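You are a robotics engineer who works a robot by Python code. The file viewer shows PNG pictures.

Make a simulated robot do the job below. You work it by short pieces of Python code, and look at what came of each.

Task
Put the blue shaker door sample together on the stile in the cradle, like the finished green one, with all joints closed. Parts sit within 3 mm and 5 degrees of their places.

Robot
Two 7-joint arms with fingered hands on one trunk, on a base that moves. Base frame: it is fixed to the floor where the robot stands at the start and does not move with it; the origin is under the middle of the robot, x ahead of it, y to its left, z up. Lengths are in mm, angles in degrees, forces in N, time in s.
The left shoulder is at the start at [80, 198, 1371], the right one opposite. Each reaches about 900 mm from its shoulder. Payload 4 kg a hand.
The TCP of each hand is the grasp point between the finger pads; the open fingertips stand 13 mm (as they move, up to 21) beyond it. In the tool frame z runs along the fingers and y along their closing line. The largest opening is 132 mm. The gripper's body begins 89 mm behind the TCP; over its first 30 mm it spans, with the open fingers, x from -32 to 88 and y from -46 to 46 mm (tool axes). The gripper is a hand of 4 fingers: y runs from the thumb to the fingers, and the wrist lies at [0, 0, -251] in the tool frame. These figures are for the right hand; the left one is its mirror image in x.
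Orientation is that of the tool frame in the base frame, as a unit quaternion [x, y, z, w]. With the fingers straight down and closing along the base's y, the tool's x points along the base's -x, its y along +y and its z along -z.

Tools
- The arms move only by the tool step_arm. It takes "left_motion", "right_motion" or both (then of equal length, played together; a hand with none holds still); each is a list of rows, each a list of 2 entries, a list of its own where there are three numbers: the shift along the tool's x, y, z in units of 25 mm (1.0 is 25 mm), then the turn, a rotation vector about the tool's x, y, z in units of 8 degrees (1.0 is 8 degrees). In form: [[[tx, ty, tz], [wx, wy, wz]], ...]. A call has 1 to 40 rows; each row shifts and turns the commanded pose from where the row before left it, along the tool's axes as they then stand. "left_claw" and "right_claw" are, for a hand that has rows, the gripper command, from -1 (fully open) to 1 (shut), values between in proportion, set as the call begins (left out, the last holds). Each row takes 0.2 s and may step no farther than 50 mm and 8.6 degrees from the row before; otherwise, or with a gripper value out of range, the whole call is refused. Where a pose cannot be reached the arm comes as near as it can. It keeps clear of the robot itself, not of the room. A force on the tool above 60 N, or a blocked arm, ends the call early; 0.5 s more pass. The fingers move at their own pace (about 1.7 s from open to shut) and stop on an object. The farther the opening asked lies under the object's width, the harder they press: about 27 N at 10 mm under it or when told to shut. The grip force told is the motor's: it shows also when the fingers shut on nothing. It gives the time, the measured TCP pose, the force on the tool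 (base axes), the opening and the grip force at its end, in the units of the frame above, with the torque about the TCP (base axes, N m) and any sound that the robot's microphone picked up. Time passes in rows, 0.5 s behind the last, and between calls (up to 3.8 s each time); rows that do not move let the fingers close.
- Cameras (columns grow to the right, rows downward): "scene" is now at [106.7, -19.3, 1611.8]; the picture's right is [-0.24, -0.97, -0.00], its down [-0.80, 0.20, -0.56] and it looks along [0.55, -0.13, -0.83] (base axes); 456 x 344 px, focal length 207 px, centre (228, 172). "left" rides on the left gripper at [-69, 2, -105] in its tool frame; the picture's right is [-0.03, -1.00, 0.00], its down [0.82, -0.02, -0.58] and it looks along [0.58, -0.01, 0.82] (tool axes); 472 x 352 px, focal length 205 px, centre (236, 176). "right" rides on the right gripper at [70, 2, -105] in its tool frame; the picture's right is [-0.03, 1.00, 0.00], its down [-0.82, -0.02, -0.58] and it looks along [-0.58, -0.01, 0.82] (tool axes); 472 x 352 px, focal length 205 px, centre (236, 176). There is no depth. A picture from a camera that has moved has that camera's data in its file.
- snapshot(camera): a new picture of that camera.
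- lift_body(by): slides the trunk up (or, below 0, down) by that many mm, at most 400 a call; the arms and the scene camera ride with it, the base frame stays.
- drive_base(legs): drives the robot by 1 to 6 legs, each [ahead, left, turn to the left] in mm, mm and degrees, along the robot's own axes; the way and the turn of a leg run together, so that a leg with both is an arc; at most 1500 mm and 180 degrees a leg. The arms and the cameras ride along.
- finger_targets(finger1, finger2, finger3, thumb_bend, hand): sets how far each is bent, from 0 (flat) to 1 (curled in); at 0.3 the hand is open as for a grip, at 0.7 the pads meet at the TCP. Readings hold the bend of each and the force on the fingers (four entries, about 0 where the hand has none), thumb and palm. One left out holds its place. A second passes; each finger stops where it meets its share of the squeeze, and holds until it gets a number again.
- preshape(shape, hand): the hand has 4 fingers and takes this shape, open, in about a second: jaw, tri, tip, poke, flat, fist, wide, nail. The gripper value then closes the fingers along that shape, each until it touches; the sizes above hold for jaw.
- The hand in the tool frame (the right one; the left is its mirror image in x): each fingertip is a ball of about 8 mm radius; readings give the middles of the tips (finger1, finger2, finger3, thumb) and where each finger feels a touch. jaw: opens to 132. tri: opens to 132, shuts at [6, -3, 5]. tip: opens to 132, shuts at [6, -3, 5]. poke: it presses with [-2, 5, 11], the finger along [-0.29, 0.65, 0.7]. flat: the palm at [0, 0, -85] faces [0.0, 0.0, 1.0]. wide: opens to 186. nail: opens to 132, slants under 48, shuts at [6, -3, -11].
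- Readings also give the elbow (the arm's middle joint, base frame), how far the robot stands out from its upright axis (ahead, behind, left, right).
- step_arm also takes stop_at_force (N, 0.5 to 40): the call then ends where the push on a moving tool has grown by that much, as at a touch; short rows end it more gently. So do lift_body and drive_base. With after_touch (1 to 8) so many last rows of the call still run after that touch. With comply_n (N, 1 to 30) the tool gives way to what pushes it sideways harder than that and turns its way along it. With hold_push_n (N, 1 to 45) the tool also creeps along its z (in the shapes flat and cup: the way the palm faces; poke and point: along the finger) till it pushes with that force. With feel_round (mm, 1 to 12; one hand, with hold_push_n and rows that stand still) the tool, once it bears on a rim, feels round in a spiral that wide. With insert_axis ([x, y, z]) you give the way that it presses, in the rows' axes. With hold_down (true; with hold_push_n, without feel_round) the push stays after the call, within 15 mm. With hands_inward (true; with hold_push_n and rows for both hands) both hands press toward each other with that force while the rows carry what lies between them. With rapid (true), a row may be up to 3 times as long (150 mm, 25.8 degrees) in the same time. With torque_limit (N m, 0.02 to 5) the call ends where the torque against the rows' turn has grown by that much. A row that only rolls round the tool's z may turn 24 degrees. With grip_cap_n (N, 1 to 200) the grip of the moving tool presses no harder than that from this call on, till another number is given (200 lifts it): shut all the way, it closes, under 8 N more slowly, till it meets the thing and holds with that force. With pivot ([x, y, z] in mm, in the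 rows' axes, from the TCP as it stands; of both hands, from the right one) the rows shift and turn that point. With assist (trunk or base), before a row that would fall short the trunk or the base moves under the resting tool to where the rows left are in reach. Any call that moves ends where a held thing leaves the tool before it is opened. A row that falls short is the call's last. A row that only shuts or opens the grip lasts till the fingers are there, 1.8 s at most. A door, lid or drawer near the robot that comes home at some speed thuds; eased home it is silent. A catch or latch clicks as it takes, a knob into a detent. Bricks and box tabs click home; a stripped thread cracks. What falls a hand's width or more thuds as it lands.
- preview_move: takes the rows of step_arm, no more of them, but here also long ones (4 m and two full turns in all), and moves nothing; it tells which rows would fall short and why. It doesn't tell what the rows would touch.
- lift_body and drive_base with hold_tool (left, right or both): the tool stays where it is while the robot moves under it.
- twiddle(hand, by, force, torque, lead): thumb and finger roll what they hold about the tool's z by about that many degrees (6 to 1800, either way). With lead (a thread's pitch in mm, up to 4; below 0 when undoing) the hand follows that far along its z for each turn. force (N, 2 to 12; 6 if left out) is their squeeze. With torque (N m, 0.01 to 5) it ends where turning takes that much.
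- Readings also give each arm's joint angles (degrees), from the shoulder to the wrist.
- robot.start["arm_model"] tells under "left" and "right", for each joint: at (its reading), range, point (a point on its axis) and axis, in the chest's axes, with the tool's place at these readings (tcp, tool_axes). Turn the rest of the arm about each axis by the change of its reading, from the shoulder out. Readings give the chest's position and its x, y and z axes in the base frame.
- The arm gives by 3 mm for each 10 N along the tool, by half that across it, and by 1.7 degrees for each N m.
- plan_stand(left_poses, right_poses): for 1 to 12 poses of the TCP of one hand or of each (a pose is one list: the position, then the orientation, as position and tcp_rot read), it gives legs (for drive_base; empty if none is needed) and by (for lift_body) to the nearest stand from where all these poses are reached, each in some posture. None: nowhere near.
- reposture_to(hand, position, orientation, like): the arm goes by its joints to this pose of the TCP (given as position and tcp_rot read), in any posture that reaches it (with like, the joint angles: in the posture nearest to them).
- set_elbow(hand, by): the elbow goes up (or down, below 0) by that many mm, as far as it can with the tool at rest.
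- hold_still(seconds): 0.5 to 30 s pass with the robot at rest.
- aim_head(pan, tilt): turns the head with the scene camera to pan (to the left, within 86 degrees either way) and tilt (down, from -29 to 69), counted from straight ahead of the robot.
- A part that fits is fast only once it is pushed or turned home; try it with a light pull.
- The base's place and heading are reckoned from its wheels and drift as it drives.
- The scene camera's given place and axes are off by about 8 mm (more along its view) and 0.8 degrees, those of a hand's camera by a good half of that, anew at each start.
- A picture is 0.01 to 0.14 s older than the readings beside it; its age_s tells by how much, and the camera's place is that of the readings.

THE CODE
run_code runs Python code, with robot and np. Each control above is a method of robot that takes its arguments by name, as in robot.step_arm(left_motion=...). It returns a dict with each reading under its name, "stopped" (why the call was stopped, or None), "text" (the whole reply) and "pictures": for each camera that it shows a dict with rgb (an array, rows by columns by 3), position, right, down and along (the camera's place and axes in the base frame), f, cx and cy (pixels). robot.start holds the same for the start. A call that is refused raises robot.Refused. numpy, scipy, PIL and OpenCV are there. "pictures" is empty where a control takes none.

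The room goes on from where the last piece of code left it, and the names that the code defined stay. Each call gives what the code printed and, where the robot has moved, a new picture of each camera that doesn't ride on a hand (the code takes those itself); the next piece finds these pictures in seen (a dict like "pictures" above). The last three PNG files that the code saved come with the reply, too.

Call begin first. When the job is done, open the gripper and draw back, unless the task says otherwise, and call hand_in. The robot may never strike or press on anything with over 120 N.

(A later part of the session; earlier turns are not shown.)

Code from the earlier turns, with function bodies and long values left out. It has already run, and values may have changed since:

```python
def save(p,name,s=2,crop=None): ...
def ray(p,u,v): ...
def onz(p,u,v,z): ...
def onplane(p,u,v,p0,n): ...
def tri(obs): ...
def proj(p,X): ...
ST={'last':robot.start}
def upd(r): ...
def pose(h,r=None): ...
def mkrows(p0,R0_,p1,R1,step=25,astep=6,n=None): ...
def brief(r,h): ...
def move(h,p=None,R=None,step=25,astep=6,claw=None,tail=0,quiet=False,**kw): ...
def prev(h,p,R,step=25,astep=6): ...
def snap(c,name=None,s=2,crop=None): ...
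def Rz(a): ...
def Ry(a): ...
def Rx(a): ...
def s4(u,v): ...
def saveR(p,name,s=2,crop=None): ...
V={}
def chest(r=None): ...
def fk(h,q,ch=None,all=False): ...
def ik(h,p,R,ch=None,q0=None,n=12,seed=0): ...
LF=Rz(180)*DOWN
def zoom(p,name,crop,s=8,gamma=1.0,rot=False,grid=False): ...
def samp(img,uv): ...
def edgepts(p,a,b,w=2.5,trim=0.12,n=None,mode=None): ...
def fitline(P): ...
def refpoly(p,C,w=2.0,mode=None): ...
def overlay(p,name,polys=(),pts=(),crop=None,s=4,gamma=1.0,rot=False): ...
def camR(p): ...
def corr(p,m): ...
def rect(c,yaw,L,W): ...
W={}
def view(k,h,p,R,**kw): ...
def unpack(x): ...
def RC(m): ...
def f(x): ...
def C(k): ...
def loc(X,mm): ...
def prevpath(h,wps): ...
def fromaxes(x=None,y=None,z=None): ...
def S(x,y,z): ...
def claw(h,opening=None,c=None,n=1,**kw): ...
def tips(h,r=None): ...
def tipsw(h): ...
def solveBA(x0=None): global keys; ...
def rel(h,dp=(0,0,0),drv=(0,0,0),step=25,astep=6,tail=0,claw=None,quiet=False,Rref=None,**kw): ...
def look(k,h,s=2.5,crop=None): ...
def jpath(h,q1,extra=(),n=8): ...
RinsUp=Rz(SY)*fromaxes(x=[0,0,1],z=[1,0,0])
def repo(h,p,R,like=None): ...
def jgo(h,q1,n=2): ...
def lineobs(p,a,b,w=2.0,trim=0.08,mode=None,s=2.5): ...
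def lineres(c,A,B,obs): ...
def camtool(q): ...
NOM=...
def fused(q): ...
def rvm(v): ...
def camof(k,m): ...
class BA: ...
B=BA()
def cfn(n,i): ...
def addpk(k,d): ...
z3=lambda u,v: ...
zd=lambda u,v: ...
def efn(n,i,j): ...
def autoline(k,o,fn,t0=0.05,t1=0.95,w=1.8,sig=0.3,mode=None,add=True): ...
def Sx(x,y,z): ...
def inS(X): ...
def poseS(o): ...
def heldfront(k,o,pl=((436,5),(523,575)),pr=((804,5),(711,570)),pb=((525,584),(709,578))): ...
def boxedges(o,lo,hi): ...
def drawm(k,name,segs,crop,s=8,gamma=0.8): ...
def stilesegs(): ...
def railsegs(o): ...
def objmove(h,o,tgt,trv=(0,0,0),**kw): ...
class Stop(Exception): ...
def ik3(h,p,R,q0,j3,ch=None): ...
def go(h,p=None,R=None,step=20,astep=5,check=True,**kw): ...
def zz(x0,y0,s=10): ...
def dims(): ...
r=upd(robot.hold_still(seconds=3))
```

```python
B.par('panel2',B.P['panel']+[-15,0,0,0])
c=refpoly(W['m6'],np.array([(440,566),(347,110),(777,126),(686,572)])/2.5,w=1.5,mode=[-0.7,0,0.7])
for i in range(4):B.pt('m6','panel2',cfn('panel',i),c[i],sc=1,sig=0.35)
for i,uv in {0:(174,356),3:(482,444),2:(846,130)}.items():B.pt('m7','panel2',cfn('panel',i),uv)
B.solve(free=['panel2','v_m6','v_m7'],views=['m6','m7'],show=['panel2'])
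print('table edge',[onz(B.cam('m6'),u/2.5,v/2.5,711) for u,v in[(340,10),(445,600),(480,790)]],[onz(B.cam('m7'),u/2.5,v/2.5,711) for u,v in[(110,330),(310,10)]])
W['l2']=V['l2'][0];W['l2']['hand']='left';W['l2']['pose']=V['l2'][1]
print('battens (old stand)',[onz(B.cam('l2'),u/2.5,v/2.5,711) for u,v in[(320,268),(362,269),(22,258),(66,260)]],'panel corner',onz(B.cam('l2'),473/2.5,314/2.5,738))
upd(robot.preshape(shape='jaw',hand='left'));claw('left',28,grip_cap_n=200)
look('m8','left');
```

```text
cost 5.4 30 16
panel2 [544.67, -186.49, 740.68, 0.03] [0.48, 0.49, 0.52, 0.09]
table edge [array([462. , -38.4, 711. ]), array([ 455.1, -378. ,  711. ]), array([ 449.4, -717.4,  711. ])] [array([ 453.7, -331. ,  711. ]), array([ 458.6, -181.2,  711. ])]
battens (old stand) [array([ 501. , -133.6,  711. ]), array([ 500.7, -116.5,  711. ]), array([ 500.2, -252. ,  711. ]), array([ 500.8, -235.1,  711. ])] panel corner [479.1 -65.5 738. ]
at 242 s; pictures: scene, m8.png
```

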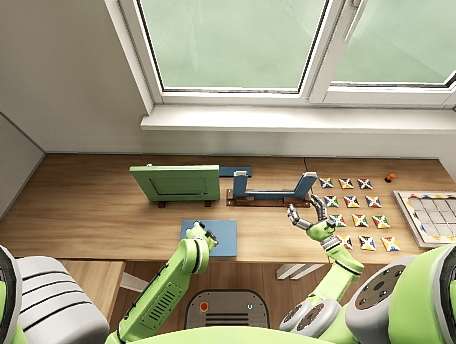

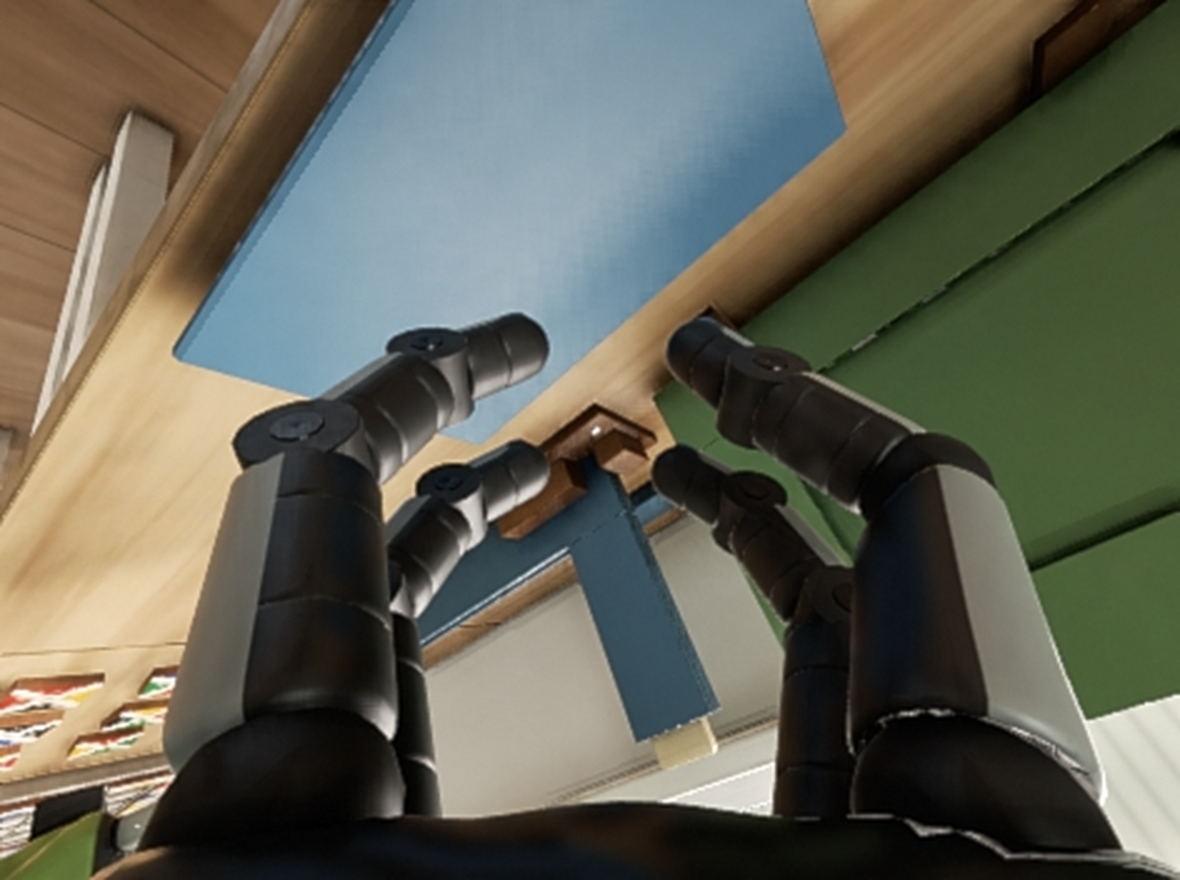

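```python
def camT(h):
    t,R=NOM[h];m=B.P['m_'+h];Rm=R.as_matrix();d=dict(f=205.,cx=236.,cy=176.);d['position']=t+Rm@m[:3];Rm=Rm@rvm(m[3:]);d['right'],d['down'],d['along']=Rm.T;return d
d=camT('left')
print('near DIP',[tri([(d,428/2.5,342/2.5)]+[({**d,'position':d['position']-[36,0,0]},447/2.5,482/2.5)])])
print('far DIP',[tri([(d,768/2.5,360/2.5)]+[({**d,'position':d['position']-[36,0,0]},757/2.5,488/2.5)])])
for n,uv in dict(dip=(428,342),pip=(297,427),pipout=(234,440),dipout=(387,345),tipc=(515,345)).items():
    print(n,onplane(d,uv[0]/2.5,uv[1]/2.5,[-27 if n!='tipc' else -18,0,0],[1,0,0]))
print(tips('left').tolist())
```

```text
near DIP [(array([-28.1,  36. , -12.1]), array([0.5, 0.5]))]
far DIP [(array([-22.9, -37.9,  -5.4]), array([2.6, 2.6]))]
dip [-27.   36.2  -9.7]
pip [-27.   48.1 -40.8]
pipout [-27.   55.5 -44.5]
dipout [-27.   43.9 -11.6]
tipc [-18.   21.4   9. ]
[[-18.3, 22.5, 4.3], [18.3, 21.6, 4.9], [18.2, -21.0, 5.0], [-18.4, -21.9, 5.4]]
at 242 s; pictures: none, as the robot has not moved
```

```python
upd(robot.preshape(shape='wide',hand='left'))
x=B.P['panel2'];RpL=Rz(x[3]-90)*LF;g=x[:3]
go('left',[g[0],g[1],820],RpL)
claw('left',c=-0.8)
go('left',[g[0],g[1],760],RpL,step=15,tail=1)
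r=go('left',[g[0],g[1],735],RpL,step=3,tail=1,stop_at_force=3)
print(tipsw('left'),r['left_opening'])
r=rel('left',[-7-14,0,0],step=2,stop_at_force=5,tail=1)
look('m9','left');print(tipsw('left'))
```

```text
t=245.7 left p=[ 545.1 -186.7  821.8] q=[-0.706, 0.708, 0.0, 0.0] F=[0.2, -0.4, -0.5] M=[-0.02, 0.01, -0.01] open=185.8 g=0.1 stop=None
   j [-21.8, -17.8, 26.8, 93.6, 133.8, 128.4, -24.3] elbow [260.0, -73.1, 1044.9]
t=248.4 left p=[ 545.8 -188.   760. ] q=[-0.706, 0.708, 0.001, 0.0] F=[0.2, -0.6, -0.4] M=[-0.01, 0.01, 0.0] open=165.9 g=0.1 stop=None
   j [-22.0, -13.5, 18.3, 87.5, 142.9, 112.7, -15.0] elbow [261.3, -72.8, 1033.4]
t=250.9 left p=[ 544.6 -185.4  734.6] q=[0.709, -0.705, -0.001, -0.002] F=[-0.2, -0.2, -0.4] M=[0.02, 0.0, 0.02] open=165.9 g=0.0 stop=None
   j [-21.7, -11.9, 15.3, 84.5, 146.0, 106.4, -11.8] elbow [262.8, -74.3, 1029.3]
[[ 452.6 -168.6  740.5]
 [ 452.  -203.4  739.9]
 [ 636.5 -203.5  741. ]
 [ 636.1 -167.3  741.3]] 165.9
t=253.6 left p=[ 522.8 -184.2  734.8] q=[0.71, -0.704, 0.0, -0.002] F=[1.2, 0.3, 0.4] M=[0.0, -0.02, -0.02] open=165.2 g=0.1 stop=None
[[ 430.7 -167.7  740.5]
 [ 430.2 -202.5  739.9]
 [ 614.7 -202.   741.2]
 [ 614.6 -165.2  740.9]]
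at 254 s; pictures: scene, m9.png
```

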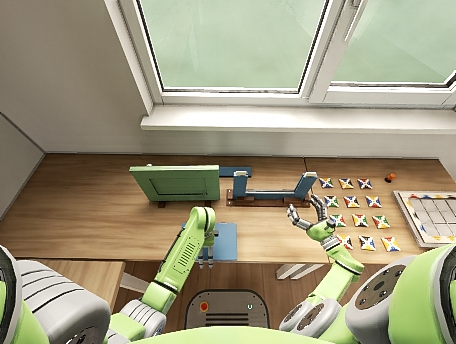

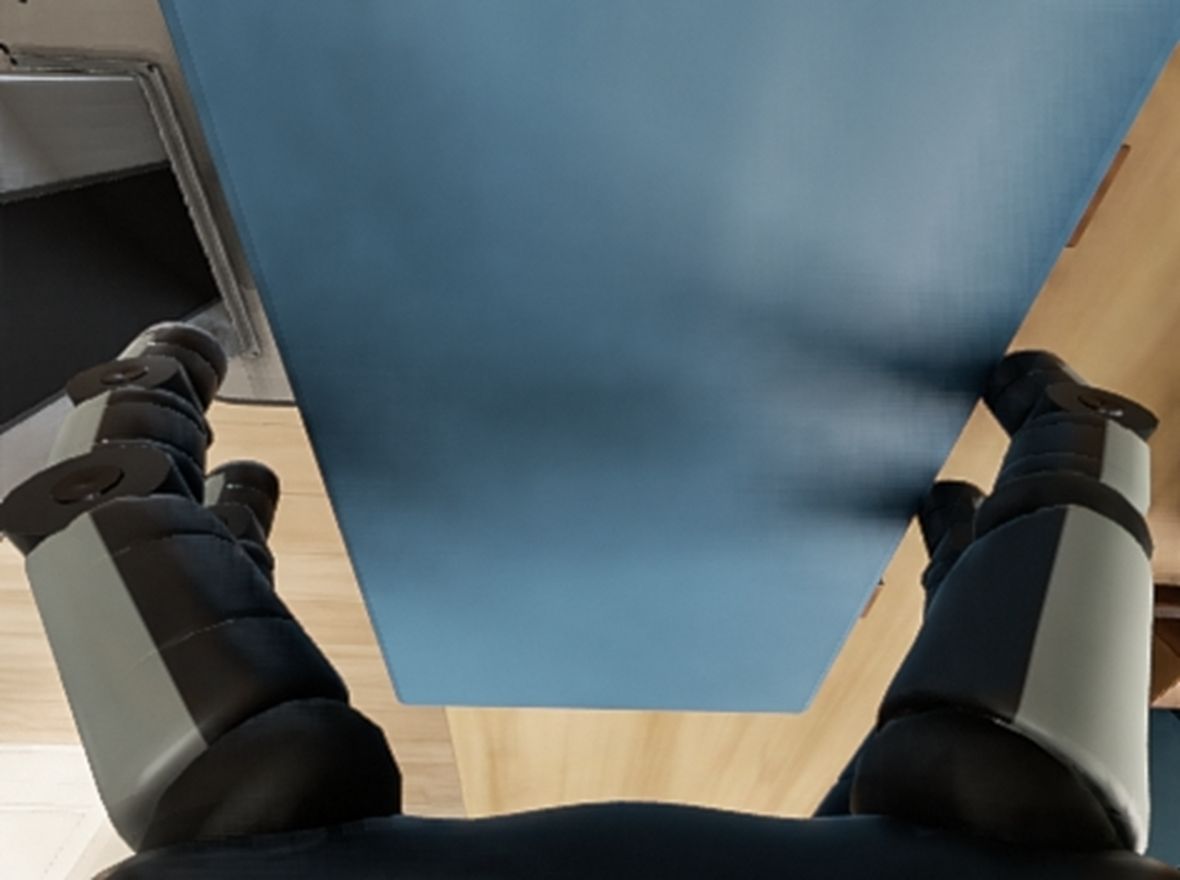

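```python
print([onz(B.cam('m9'),u/2.5,v/2.5,734.5) for u,v in[(1131,146),(1076,247)]])
r=rel('left',[-12,0,0],step=2,stop_at_force=5,tail=1)
rel('left',[7,0,0],step=3)
rel('left',[0,0,110],step=15)
claw('left',c=-1)
look('n1','left');
```

```text
[array([ 614. , -119.5,  734.5]), array([ 614.5, -137. ,  734.5])]
t=255.9 left p=[ 511.3 -184.3  734.8] q=[0.71, -0.705, 0.0, -0.002] F=[0.7, 0.4, -0.3] M=[0.02, 0.04, -0.01] open=167.1 g=0.0 stop=None
t=257.0 left p=[ 517.4 -185.   733.1] q=[0.71, -0.704, 0.0, -0.002] F=[-0.4, 0.7, -0.5] M=[-0.01, 0.05, 0.0] open=167.4 g=0.2 stop=None
t=258.9 left p=[ 517.4 -185.2  843.6] q=[0.71, -0.705, 0.0, -0.002] F=[1.0, 0.0, 0.0] M=[0.01, 0.03, 0.0] open=167.3 g=0.0 stop=None
at 260 s; pictures: scene, n1.png
```

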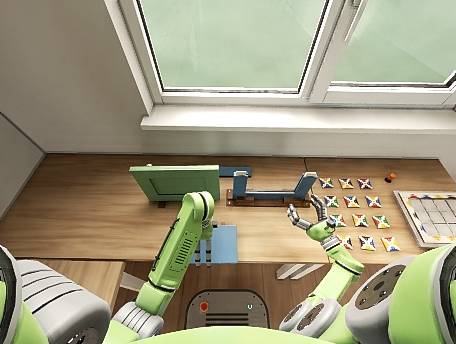

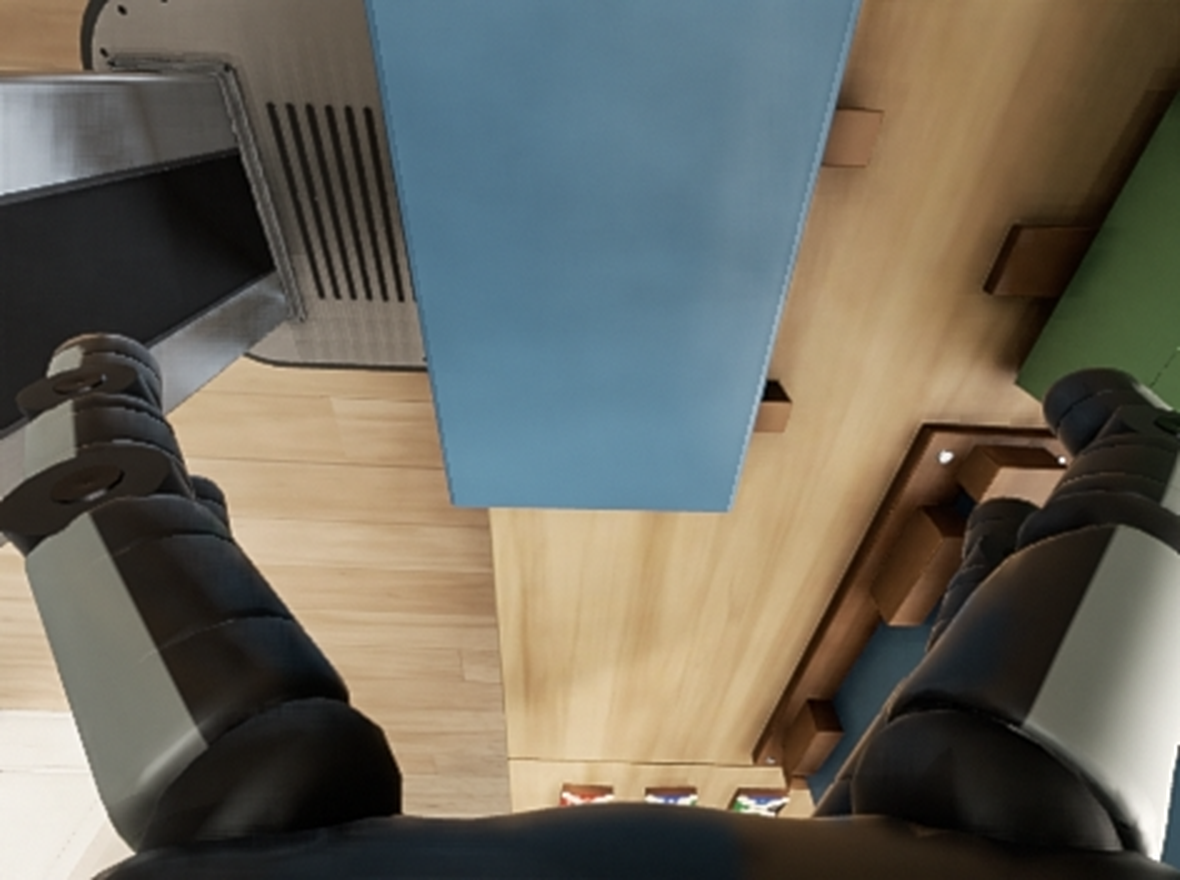

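```python
RhL=Ry(-90)*Rz(-90)*LF
q=RhL.as_quat().tolist()
print(robot.plan_stand(left_poses=[[400,-186,740]+q,[450,-186,740]+q,[450,-186,800]+q])['text'])
cp,cR=chest()
for bx,by,dz in ((-30,-370,-150),(-80,-370,-150),(-80,-330,-200),(-130,-330,-200)):
    ch=(np.array([bx+3,by,1371+dz]),np.eye(3))
    for P in ([400,-186,740],[450,-186,740]):
        print(bx,by,dz,[(q.round(0).tolist(),(fk('left',q,ch,all=True)[2][3]-ch[0]).round(0).tolist()) for q in ik('left',P,RhL,ch=ch,n=8) if q[5]>0][:2])
print(prev('right',[660,-600,1020],Rz(15)*RinsUp))
```

```text
legs: [[-75.0, 0.0, 0.0]]
by: -200.0
-30 -370 -150 [([-8.0, -34.0, 2.0, 93.0, 8.0, 35.0, 156.0], [-71.0, 220.0, -301.0])]
-30 -370 -150 [([-5.0, -28.0, 5.0, 88.0, 5.0, 30.0, 161.0], [-33.0, 209.0, -317.0])]
-80 -370 -150 [([-5.0, -28.0, 5.0, 88.0, 5.0, 30.0, 161.0], [-33.0, 209.0, -317.0])]
-80 -370 -150 []
-80 -330 -200 [([-20.0, -30.0, 4.0, 100.0, 46.0, 30.0, 122.0], [-40.0, 242.0, -312.0])]
-80 -330 -200 [([-15.0, -23.0, 5.0, 95.0, 44.0, 23.0, 126.0], [-2.0, 220.0, -325.0])]
-130 -330 -200 [([-15.0, -23.0, 5.0, 95.0, 44.0, 23.0, 126.0], [-2.0, 220.0, -325.0])]
-130 -330 -200 [([-12.0, -16.0, 6.0, 88.0, 42.0, 20.0, 129.0], [41.0, 206.0, -333.0])]
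every row is in reach
right fingertips at the last pose, as now bent (base frame): [[677.0, -648.0, 1038.0], [676.0, -648.0, 1002.0], [652.0, -550.0, 1002.0], [652.0, -549.0, 1039.0]]
at 260 s; pictures: scene
```

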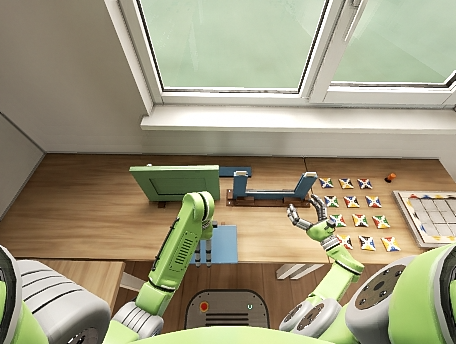

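```python
for bx,by,dz in ((0,-264,-150),(-50,-264,-150),(-50,-220,-150)):
    ch=(np.array([bx+3,by,1371+dz]),np.eye(3))
    for P in ([400,-186,740],[450,-186,740],[450,-186,850]):
        print(bx,by,dz,[(q.round(0).tolist(),(fk('left',q,ch,all=True)[2][3]-ch[0]).round(0).tolist()) for q in ik('left',P,RhL,ch=ch,n=8) if q[5]>0][:2])
go('right',[660,-600,1020],Rz(15)*RinsUp)
go('left',[560,-160,880],RpL)
go('left',[590,-160,900],Ry(-45)*RpL)
go('left',[620,-230,910],RhL,astep=5)
upd(robot.preshape(shape='jaw',hand='left'))
r=upd(robot.drive_base(legs=[[-210,0,0]]));brief(r,'left');print(r['robot x, y, heading'],r['chest position'])
```

```text
0 -264 -150 [([-61.0, -29.0, 5.0, 89.0, 55.0, 76.0, 98.0], [20.0, 303.0, -314.0])]
0 -264 -150 [([-46.0, -26.0, 6.0, 85.0, 52.0, 59.0, 107.0], [13.0, 266.0, -322.0])]
0 -264 -150 [([-46.0, -33.0, 6.0, 111.0, 71.0, 54.0, 83.0], [-14.0, 294.0, -308.0])]
-50 -264 -150 [([-46.0, -26.0, 6.0, 85.0, 52.0, 59.0, 107.0], [13.0, 266.0, -322.0])]
-50 -264 -150 [([-36.0, -21.0, 8.0, 80.0, 49.0, 48.0, 113.0], [29.0, 234.0, -329.0])]
-50 -264 -150 [([-36.0, -27.0, 8.0, 106.0, 75.0, 42.0, 84.0], [-0.0, 255.0, -320.0])]
-50 -220 -150 [([-55.0, -22.0, 8.0, 80.0, 56.0, 68.0, 99.0], [41.0, 251.0, -328.0])]
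-50 -220 -150 [([-45.0, -17.0, 10.0, 75.0, 54.0, 57.0, 105.0], [54.0, 222.0, -332.0])]
-50 -220 -150 [([-45.0, -23.0, 9.0, 102.0, 75.0, 52.0, 79.0], [29.0, 247.0, -326.0])]
t=262.3 right p=[ 661.1 -600.1 1018.1] q=[0.704, 0.087, 0.7, -0.085] F=[-0.5, -0.4, 0.7] M=[0.02, 0.0, -0.01] open=83.5 g=0.0 stop=None
   j [49.8, -25.8, 21.5, 97.1, -112.7, 75.3, 162.0] elbow [217.4, -427.4, 1041.7]
t=263.7 left p=[ 560.4 -159.1  881.7] q=[-0.707, 0.707, 0.001, 0.001] F=[0.0, 0.0, -0.2] M=[0.01, -0.04, -0.02] open=185.8 g=0.1 stop=None
   j [-16.3, -21.7, 39.5, 93.1, 122.9, 144.0, -40.7] elbow [273.3, -73.2, 1057.2]
t=266.1 left p=[ 589.9 -161.3  897.8] q=[0.654, -0.653, 0.273, -0.269] F=[0.2, -0.1, -0.1] M=[-0.02, -0.02, 0.01] open=185.8 g=0.0 stop=None
   j [-29.2, -35.0, 14.4, 121.2, 137.2, 72.0, 13.2] elbow [144.7, -8.2, 1053.3]
t=268.3 left p=[ 619.8 -230.5  910.2] q=[0.501, -0.498, 0.501, -0.5] F=[0.2, -0.4, -0.2] M=[-0.03, -0.02, -0.01] open=185.8 g=0.0 stop=None
   j [-53.8, -18.2, -3.6, 94.8, 59.9, 65.4, 93.4] elbow [199.8, -6.2, 1036.2]
t=271.4 left p=[ 409.1 -230.   910.8] q=[0.501, -0.498, 0.501, -0.5] F=[-0.1, 0.0, -0.8] M=[-0.04, -0.02, -0.01] open=131.5 g=0.0 stop=None
[-41.6, -267.9, 0.0] [-39.8, -267.1, 1361.8]
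at 271 s; pictures: scene
```

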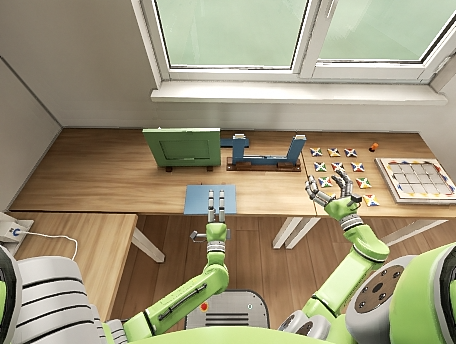

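```python
claw('left',24)
go('left',[395,-190,920],RhL)
r=upd(robot.lift_body(by=-140));brief(r,'left');brief(r,'right')
view('n2','left',[400,-186,775],RhL,step=10)
view('n3','left',[400,-186,742],RhL,step=10);print(ST['last']['left_joint angles'])
```

```text
t=274.7 left p=[ 392.  -189.8  919.6] q=[0.501, -0.499, 0.501, -0.499] F=[0.2, 0.2, -0.1] M=[0.01, 0.0, -0.01] open=23.1 g=0.0 stop=None
   j [-50.3, -25.7, -3.4, 101.6, 59.6, 61.4, 95.8] elbow [-38.1, 26.8, 1047.2]
t=276.9 left p=[ 392.6 -190.1  780.9] q=[0.501, -0.499, 0.501, -0.499] F=[-0.5, 1.0, -0.7] M=[0.01, -0.01, 0.0] open=23.1 g=0.0 stop=None
t=276.9 right p=[ 449.  -600.5  879.2] q=[0.703, 0.087, 0.7, -0.085] F=[0.7, -0.6, 0.5] M=[0.03, -0.01, 0.01] open=83.5 g=0.1 stop=None
t=278.0 left p=[ 400.  -186.4  775. ] q=[-0.499, 0.501, -0.498, 0.502] F=[1.0, 0.3, 0.3] M=[-0.02, 0.01, 0.0] open=23.1 g=0.1 stop=None
t=279.6 left p=[ 401.7 -185.8  742.4] q=[0.499, -0.501, 0.503, -0.498] F=[-0.9, -0.2, -0.3] M=[0.0, 0.02, 0.0] open=23.1 g=0.1 stop=None
[-46.4, -21.1, -6.2, 93.3, 52.7, 59.2, 106.1]
at 280 s; pictures: scene, n2.png, n3.png
```

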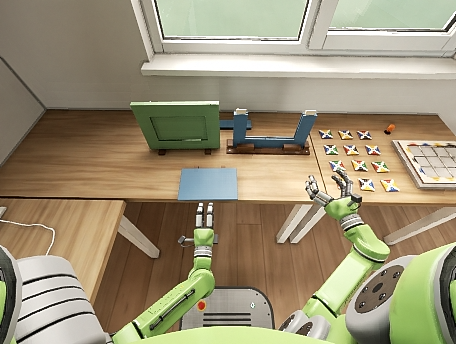

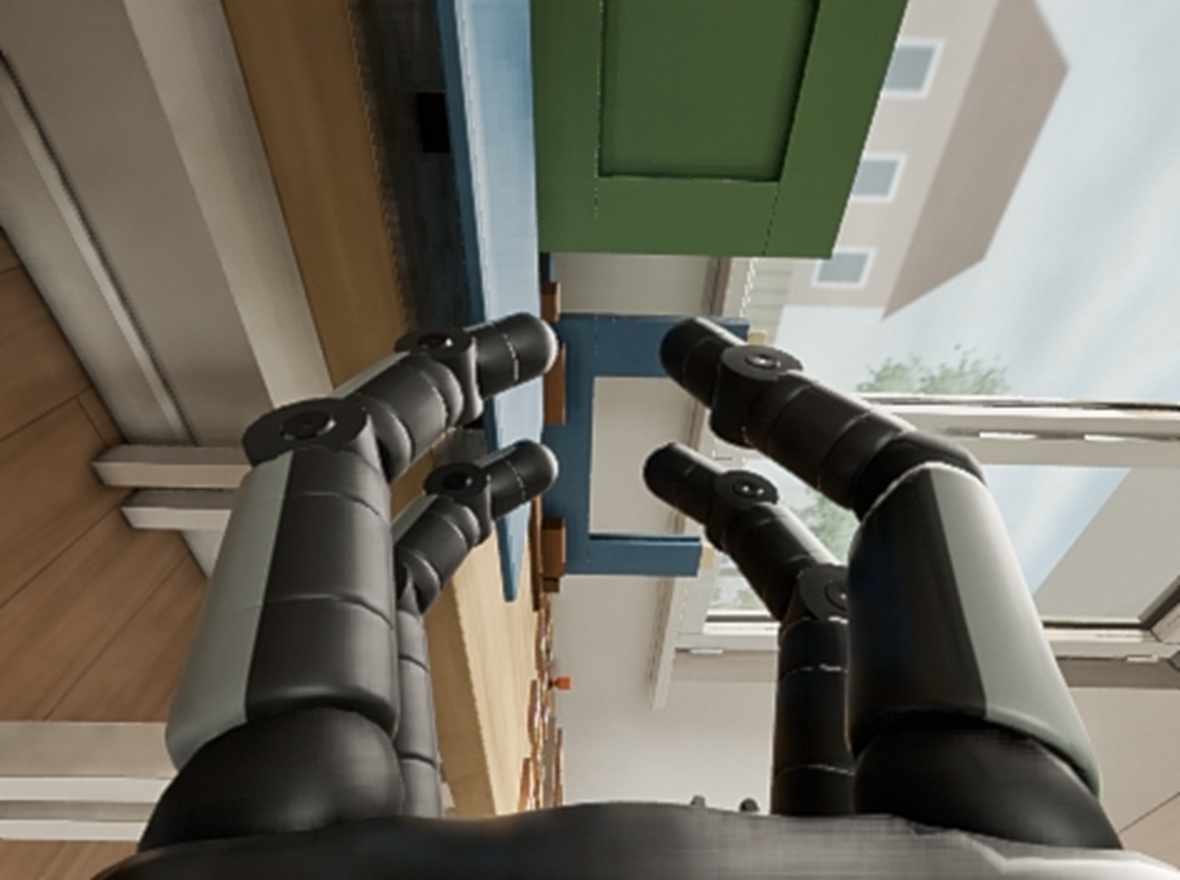

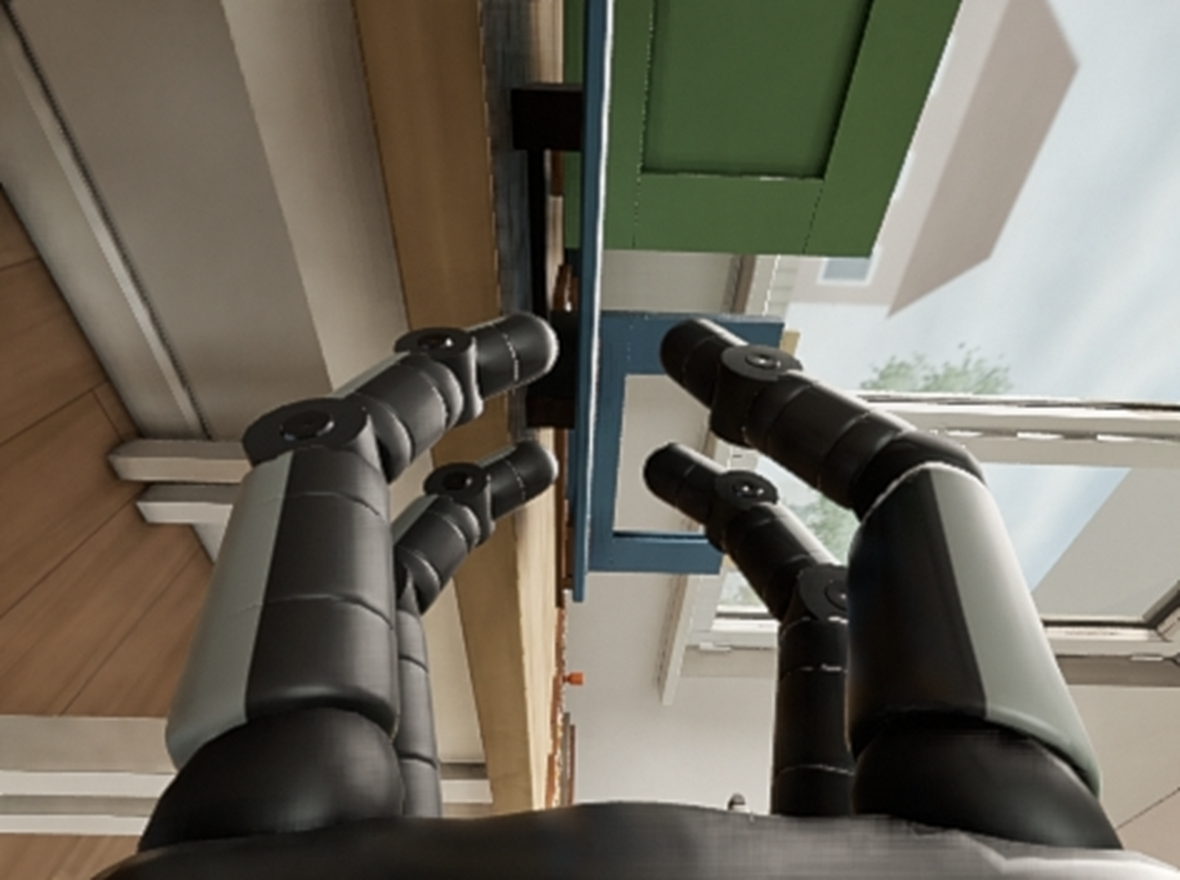

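```python
B.par('panel3',B.P['panel2']+[-27,0,0,0])
B.ln('n1','panel3',efn('panel',0,1),lineobs(W['n1'],(366,5),(453,500),mode=[-0.7,0,0.7]))
B.ln('n1','panel3',efn('panel',3,2),lineobs(W['n1'],(862,5),(730,505),mode=[-0.7,0,0.7]))
B.ln('n1','panel3',efn('panel',0,3),lineobs(W['n1'],(457,506),(725,512),mode=[-0.7,0,0.7]))
addpk('n1',{'base':{1:(922,430)}})
B.extra.append(lambda P:[(P['panel3'][2]-740.6)/0.3])
B.solve(free=['panel3','v_n1'],views=['n1'],show=['panel3'])
B.par('stile_b',B.P['stile'])
B.extra.append(lambda P:[(P['stile_b'][2]-779.2)/1.0,(P['stile_b'][3]+1.0)/0.3])
for k,d in {'n2':[((594,377),(-9.2,113.2,0)),((589,535),(-9.2,-113.2,0)),((696,575),(-9.2,-169.8,139.3)),((748,324),(-9.2,169.8,139.3))],'n3':[((625,374),(-9.2,113.2,0)),((613,532),(-9.2,-113.2,0)),((718,574),(-9.2,-169.8,139.3)),((783,322),(-9.2,169.8,139.3))]}.items():
    for uv,X in d:
        if X[1]==-113.2:X=(9.2,-113.2,0)
        B.pt(k,'stile_b',X,uv,sig=0.7)
B.solve(free=['stile_b','v_n2','v_n3'],views=['n2','n3'],show=['stile_b']);print(B.P['stile'])
print('corner',onz(B.cam('n2'),508/2.5,600/2.5,738),tri([(B.cam('n2'),508/2.5,600/2.5),(B.cam('n3'),578/2.5,600/2.5)]))
print('edge',onz(B.cam('n2'),441/2.5,10/2.5,737.8),onz(B.cam('n2'),476/2.5,300/2.5,737.8))
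print('table edge',onz(B.cam('n2'),352/2.5,10/2.5,711),onz(B.cam('n2'),404/2.5,300/2.5,711),onz(B.cam('n3'),481/2.5,10/2.5,711))
print('edge z',[onplane(B.cam('n3'),u/2.5,v/2.5,[442,0,0],[1,0,0]) for u,v in[(586,10),(604,10),(578,300),(594,300)]])
print('batten',tri([(B.cam('n2'),417/2.5,94/2.5),(B.cam('n3'),511/2.5,90/2.5)]))
```

```text
cost 18.2 19 10
panel3 [519.97, -188.25, 740.99, 0.53] [0.59, 0.81, 0.27, 0.12]
  outlier n1 base [922.0, 430.0] [2.8 1.6]
cost 5.0 35 16
stile_b [739.72, -465.64, 778.7, -1.17] [2.42, 1.68, 0.73, 0.26]
[ 741.6 -463.7  779.2   -1. ]
corner [ 438.7 -305.5  738. ] (array([ 437.4, -304. ,  738.3]), array([0.1, 0.1]))
edge [ 438.3 -103.2  737.8] [ 441.4 -168.8  737.8]
table edge [ 459.2 -102.2  711. ] [ 456.4 -175.   711. ] [ 455.8 -103.2  711. ]
edge z [array([ 442. , -103.3,  736.3]), array([ 442. , -103.2,  740.2]), array([ 442. , -168.9,  735.7]), array([ 442. , -168.8,  740.4])]
batten (array([ 507.2, -120.7,  710.6]), array([0., 0.]))
at 280 s; pictures: none, as the robot has not moved
```

```python
rel('left',[0,-0.5,0.8])
r=rel('left',[49.5,0,0],step=3,stop_at_force=2.5,tail=1);print(tipsw('left'))
look('n4','left',2)
```

```text
t=280.4 left p=[ 402.  -186.5  743.4] q=[0.499, -0.502, 0.503, -0.497] F=[-1.2, 0.1, -0.2] M=[0.0, -0.04, -0.01] open=23.1 g=0.1 stop=None
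t=284.2 left p=[ 449.6 -187.6  742.3] q=[0.499, -0.501, 0.502, -0.497] F=[0.3, -0.4, 0.6] M=[0.02, -0.05, -0.01] open=23.1 g=0.0 stop=None
[[ 455.4 -170.   722. ]
 [ 455.1 -205.5  722.3]
 [ 455.1 -205.   762.1]
 [ 454.5 -169.5  761.5]]
at 285 s; pictures: scene, n4.png
```

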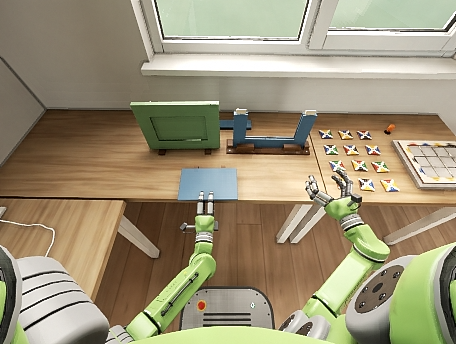

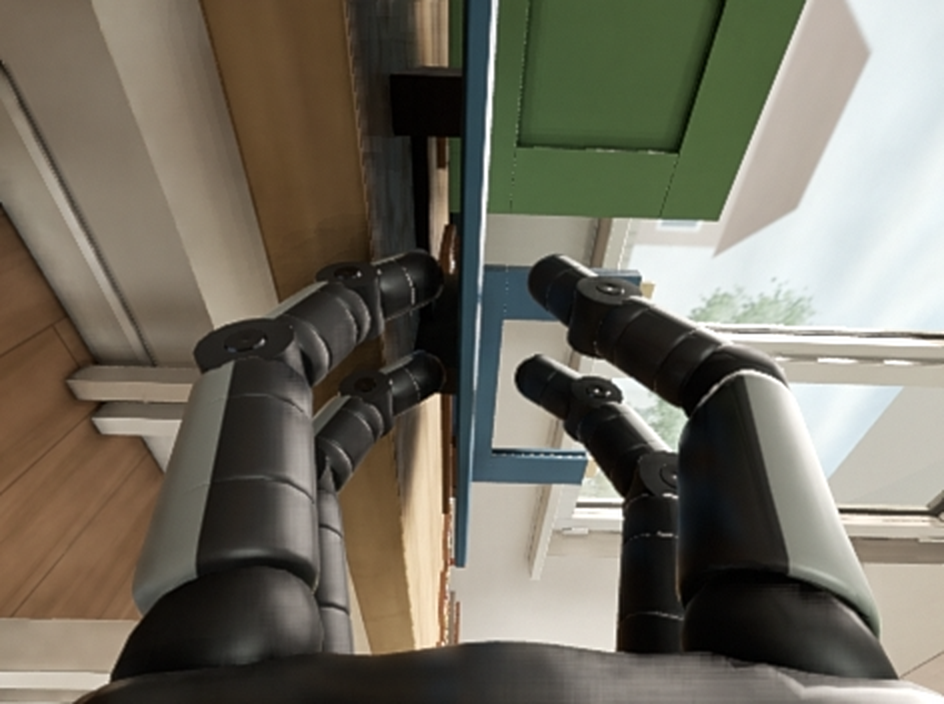

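```python
claw('left',14)
r=rel('left',[5,0,-2],step=1.5,stop_at_force=2.5,tail=1);print(tipsw('left'))
r=rel('left',[0,0,-1.5],claw=1,tail=4);print(tipsw('left'),r['left_finger forces'],r.get('left_touch'))
r=rel('left',[0,0,14],step=2,tail=3);print(r['left_finger forces'],tips('left').tolist(),r.get('left_touch'),r.get('left_mean force'))
look('n5','left',2);
```

```text
t=287.2 left p=[ 455.4 -185.9  741.6] q=[-0.5, 0.502, -0.502, 0.496] F=[-1.5, 0.7, 0.8] M=[0.0, 0.05, 0.0] open=14.2 g=0.1 stop=None
[[ 460.  -167.8  726.4]
 [ 460.1 -204.   726.6]
 [ 460.4 -204.3  756.1]
 [ 460.9 -168.8  756.1]]
t=288.6 left p=[ 455.2 -187.6  738.3] q=[-0.5, 0.502, -0.501, 0.497] F=[0.5, 0.8, -0.5] M=[-0.03, 0.01, -0.01] open=3.1 g=26.5 stop=None
[[ 460.1 -169.3  728.8]
 [ 458.9 -205.7  729.4]
 [ 458.7 -205.5  744.1]
 [ 459.6 -169.3  744.4]] [24.7, 24.1, 23.3, 0.0, 24.6, 0.1] [[-17.7, 3.9, 4.5], [17.5, 4.3, 3.4], [17.7, -2.3, 4.1], [-18.3, -2.4, 4.2]]
t=290.7 left p=[ 454.6 -186.6  752.1] q=[0.5, -0.501, 0.503, -0.496] F=[0.1, -1.0, -1.6] M=[0.0, 0.09, 0.01] open=3.4 g=26.9 stop=None
[25.2, 24.9, 23.9, 0.1, 24.7, 0.0] [[-18.3, 9.4, 4.8], [18.1, 8.9, 3.8], [17.9, -5.8, 3.6], [-18.3, -6.2, 4.3]] [[-18.0, 3.6, 3.4], [17.7, 3.9, 3.1], [18.8, -2.2, 4.3], [-17.3, -1.6, 4.1]] [0.01, 0.07, -1.64]
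at 291 s; pictures: scene, n5.png
```

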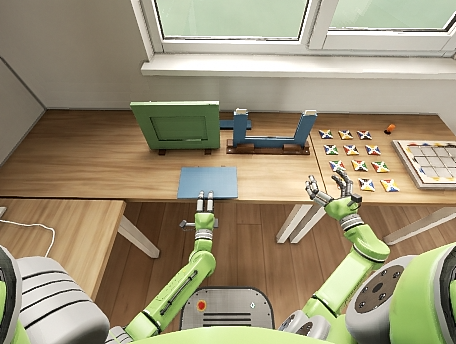

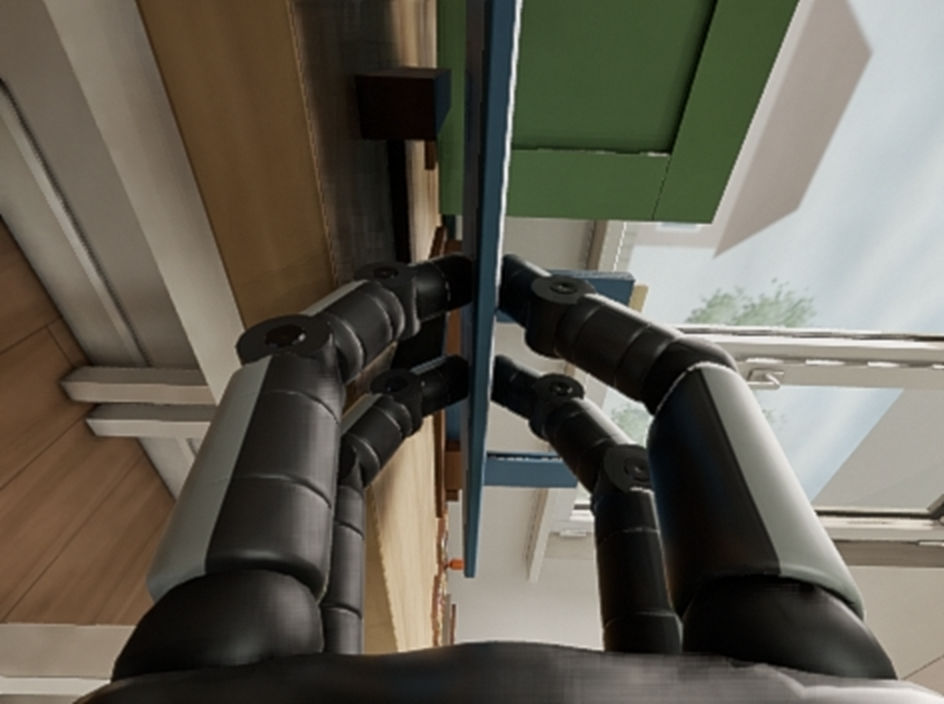

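```python
r=rel('left',[0,0,55],step=8);print(r.get('left_touch'))
RdL=Rz(-90)*LF
r=go('left',[465,-186,875],Ry(-45)*RdL,step=10,astep=4);print(r.get('left_touch'))
r=upd(robot.lift_body(by=100));brief(r,'left')
r=go('left',[480,-186,960],RdL,step=10,astep=4,tail=2);print(r.get('left_touch'),tips('left').tolist())
look('n6','left',2);
```

```text
t=293.0 left p=[ 455.6 -186.6  809.2] q=[0.498, -0.502, 0.502, -0.498] F=[0.8, 0.5, -1.6] M=[0.0, 0.09, -0.03] open=3.4 g=27.4 stop=None
[[-18.3, 3.6, 3.3], [18.6, 3.9, 4.3], [18.2, -2.1, 4.2], [-18.1, -2.4, 4.1]]
t=295.8 left p=[ 464.7 -186.   874.6] q=[0.654, -0.651, 0.273, -0.272] F=[-0.1, -0.3, -1.6] M=[-0.02, 0.07, -0.01] open=3.4 g=27.3 stop=None
   j [-25.6, -27.2, 39.9, 110.3, 132.3, 97.2, -7.8] elbow [36.1, -68.8, 915.8]
[[-17.8, 3.9, 5.3], [17.4, 3.8, 3.5], [18.1, -1.8, 3.5], [-18.4, -2.4, 4.5]]
t=297.6 left p=[ 464.8 -186.3  972.4] q=[0.655, -0.652, 0.271, -0.27] F=[-0.2, 0.6, -1.6] M=[0.0, 0.06, -0.02] open=3.4 g=26.7 stop=None
t=300.6 left p=[ 480.1 -186.5  960.7] q=[0.707, -0.707, 0.0, -0.002] F=[0.3, 0.5, -1.5] M=[-0.01, 0.0, -0.04] open=3.4 g=26.7 stop=None
   j [-14.9, -1.5, 65.4, 52.1, 112.4, 156.5, -52.5] elbow [196.0, -110.0, 1113.6]
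[[-18.3, 3.8, 4.0], [17.8, 4.8, 4.0], [17.9, -2.5, 4.7], [-18.4, -1.9, 3.6]] [[-18.3, 9.4, 4.8], [18.1, 8.9, 3.8], [18.6, -7.6, 3.9], [-18.3, -6.2, 4.3]]
at 301 s; pictures: scene, n6.png
```

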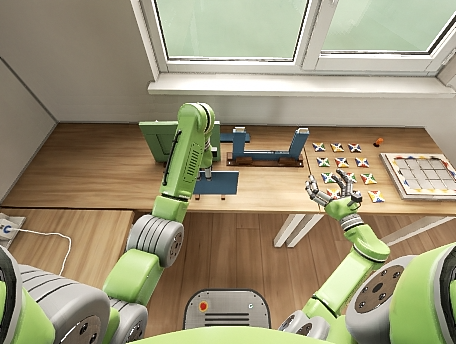

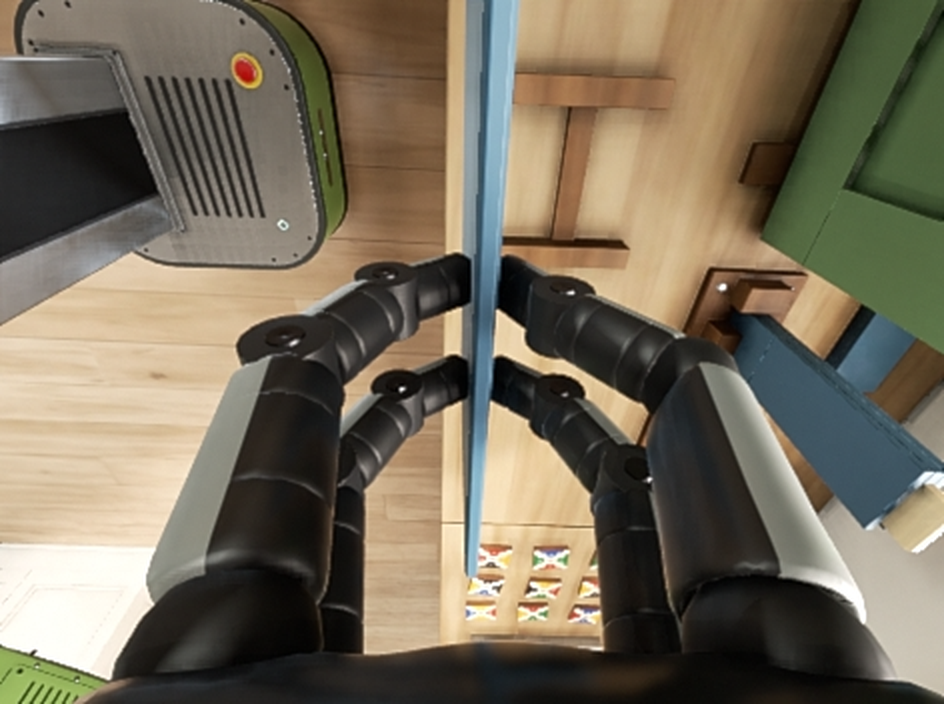

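```python
for bx,by in ((190,-350),(220,-350),(170,-350)):
    ch=(np.array([bx+3,by,1425]),np.eye(3))
    for P in ([640,-440,1075],[741,-464,1075],[741,-464,915]):
        print(bx,by,P,[(q.round(0).tolist()) for q in ik('left',P,RdL,ch=ch,n=6) if q[5]>0][:3])
print(ST['last']['trunk travel left (down, up)'],ST['last']['chest position'])
```

```text
190 -350 [640, -440, 1075] [[-38.0, 0.0, 74.0, 38.0, 121.0, 147.0, -21.0]]
190 -350 [741, -464, 1075] [[-34.0, 33.0, 38.0, 37.0, 127.0, 139.0, -19.0]]
190 -350 [741, -464, 915] [[-34.0, 42.0, 5.0, 41.0, 146.0, 107.0, -0.0]]
220 -350 [640, -440, 1075] [[-40.0, -7.0, 77.0, 43.0, 118.0, 151.0, -22.0]]
220 -350 [741, -464, 1075] [[-35.0, 26.0, 41.0, 45.0, 120.0, 147.0, -24.0]]
220 -350 [741, -464, 915] [[-35.0, 33.0, 10.0, 50.0, 142.0, 114.0, -2.0]]
170 -350 [640, -440, 1075] [[-37.0, 5.0, 70.0, 36.0, 122.0, 145.0, -21.0]]
170 -350 [741, -464, 1075] [[-33.0, 40.0, 31.0, 36.0, 129.0, 135.0, -18.0]]
170 -350 [741, -464, 915] [[-33.0, 51.0, -0.0, 32.0, 149.0, 100.0, 2.0]]
[-732.0, 108.0] [-36.7, -268.5, 1321.5]
at 301 s; pictures: none, as the robot has not moved
```

```python
r=upd(robot.lift_body(by=100));brief(r,'left');brief(r,'right')
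r=go('left',[405,-320,1020],RdL,step=12)
r=upd(robot.drive_base(legs=[[0,-83,0],[258,0,0]]));brief(r,'left');brief(r,'right');print(r['robot x, y, heading'],r['chest position'],r.get('left_touch'))
print(r['right_joint angles'])
```

```text
t=302.9 left p=[ 480.8 -185.9 1060.5] q=[0.707, -0.707, 0.0, -0.002] F=[-0.3, -0.3, -1.8] M=[0.0, 0.01, -0.03] open=3.4 g=26.9 stop=None
t=302.9 right p=[ 450.8 -600.8 1076.5] q=[0.703, 0.087, 0.701, -0.086] F=[0.0, 0.4, 0.9] M=[0.0, 0.04, 0.0] open=83.5 g=0.1 stop=None
t=306.7 left p=[ 405.  -319.6 1021.5] q=[0.708, -0.706, 0.0, 0.004] F=[-0.1, -0.1, -1.3] M=[-0.01, -0.02, 0.01] open=3.5 g=27.1 stop=None
   j [-34.3, -4.5, 58.7, 58.3, 120.5, 147.7, -25.5] elbow [159.4, -149.5, 1193.6]
t=310.2 left p=[ 669.4 -399.6 1020.4] q=[0.708, -0.706, -0.002, 0.002] F=[0.5, -0.1, -1.0] M=[0.02, -0.01, -0.01] open=3.5 g=26.9 stop=None
t=310.2 right p=[ 714.9 -681.2 1076.8] q=[0.703, 0.087, 0.7, -0.086] F=[-1.6, 0.2, -0.3] M=[0.01, -0.01, -0.01] open=83.5 g=0.0 stop=None
[225.5, -347.4, 0.3] [227.4, -350.4, 1426.2] [[-17.9, 4.2, 3.7], [18.2, 3.1, 4.0], [18.3, -2.3, 4.6], [-17.5, -1.8, 4.1]]
[50.0, -26.0, 21.7, 96.3, -112.3, 75.5, 161.0]
at 310 s; pictures: scene
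```

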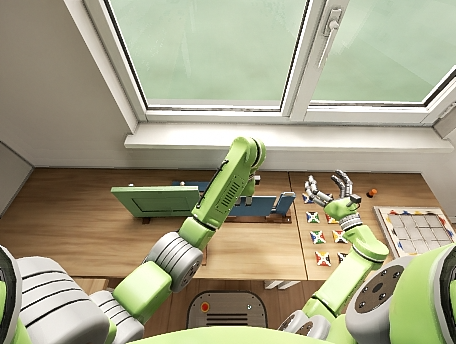

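```python
upd(robot.preshape(shape='wide',hand='right'))
go('left',[670,-440,1098],RdL,step=12)
go('left',[739,-464,1098],Rz(-1)*RdL,step=10,tail=1)
for P,a in (([640,-640,930],30),([620,-580,930],20),([600,-560,900],15),([700,-720,930],60),([735,-740,930],85)):
    print(P,a,prev('right',P,Rz(a)*RinsUp)[:160])
look('q1','left');
```

```text
t=313.4 left p=[ 668.  -440.4 1097.6] q=[0.708, -0.706, -0.002, 0.002] F=[-0.2, 0.1, -2.1] M=[-0.02, -0.04, 0.01] open=3.5 g=27.3 stop=None
   j [-38.4, -0.1, 75.2, 39.2, 116.5, 152.2, -25.2] elbow [439.4, -257.1, 1255.1]
t=315.4 left p=[ 742.  -465.6 1099.3] q=[-0.702, 0.713, -0.001, 0.001] F=[0.4, -0.2, -2.1] M=[0.0, -0.02, -0.04] open=3.5 g=27.0 stop=None
   j [-35.8, 22.8, 56.6, 30.9, 124.1, 142.4, -21.0] elbow [496.3, -290.7, 1277.7]
[640, -640, 930] 30 every row is in reach
right fingertips at the last pose, as now bent (base frame): [[678.0, -735.0, 949.0], [678.0, -735.0, 913.0], [579.0, -557.0, 913.0], [579
[620, -580, 930] 20 every row is in reach
right fingertips at the last pose, as now bent (base frame): [[640.0, -680.0, 949.0], [641.0, -680.0, 913.0], [574.0, -487.0, 913.0], [574
[600, -560, 900] 15 every row is in reach
right fingertips at the last pose, as now bent (base frame): [[612.0, -662.0, 918.0], [612.0, -662.0, 882.0], [562.0, -464.0, 882.0], [561
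[700, -720, 930] 60 right hand would fall short: row 7, 8 (row 7: the arm is stretched; short by 6.0 mm and 1.0 degrees; the last pose is in reach with the trunk moved by -150.0 mm
[735, -740, 930] 85 right hand would fall short: row 8, 9, 10, 11, 12 (row 8: the arm is stretched; short by 10.0 mm and 4.0 degrees; no clear posture reaches the last pose from he
at 316 s; pictures: scene, q1.png
```

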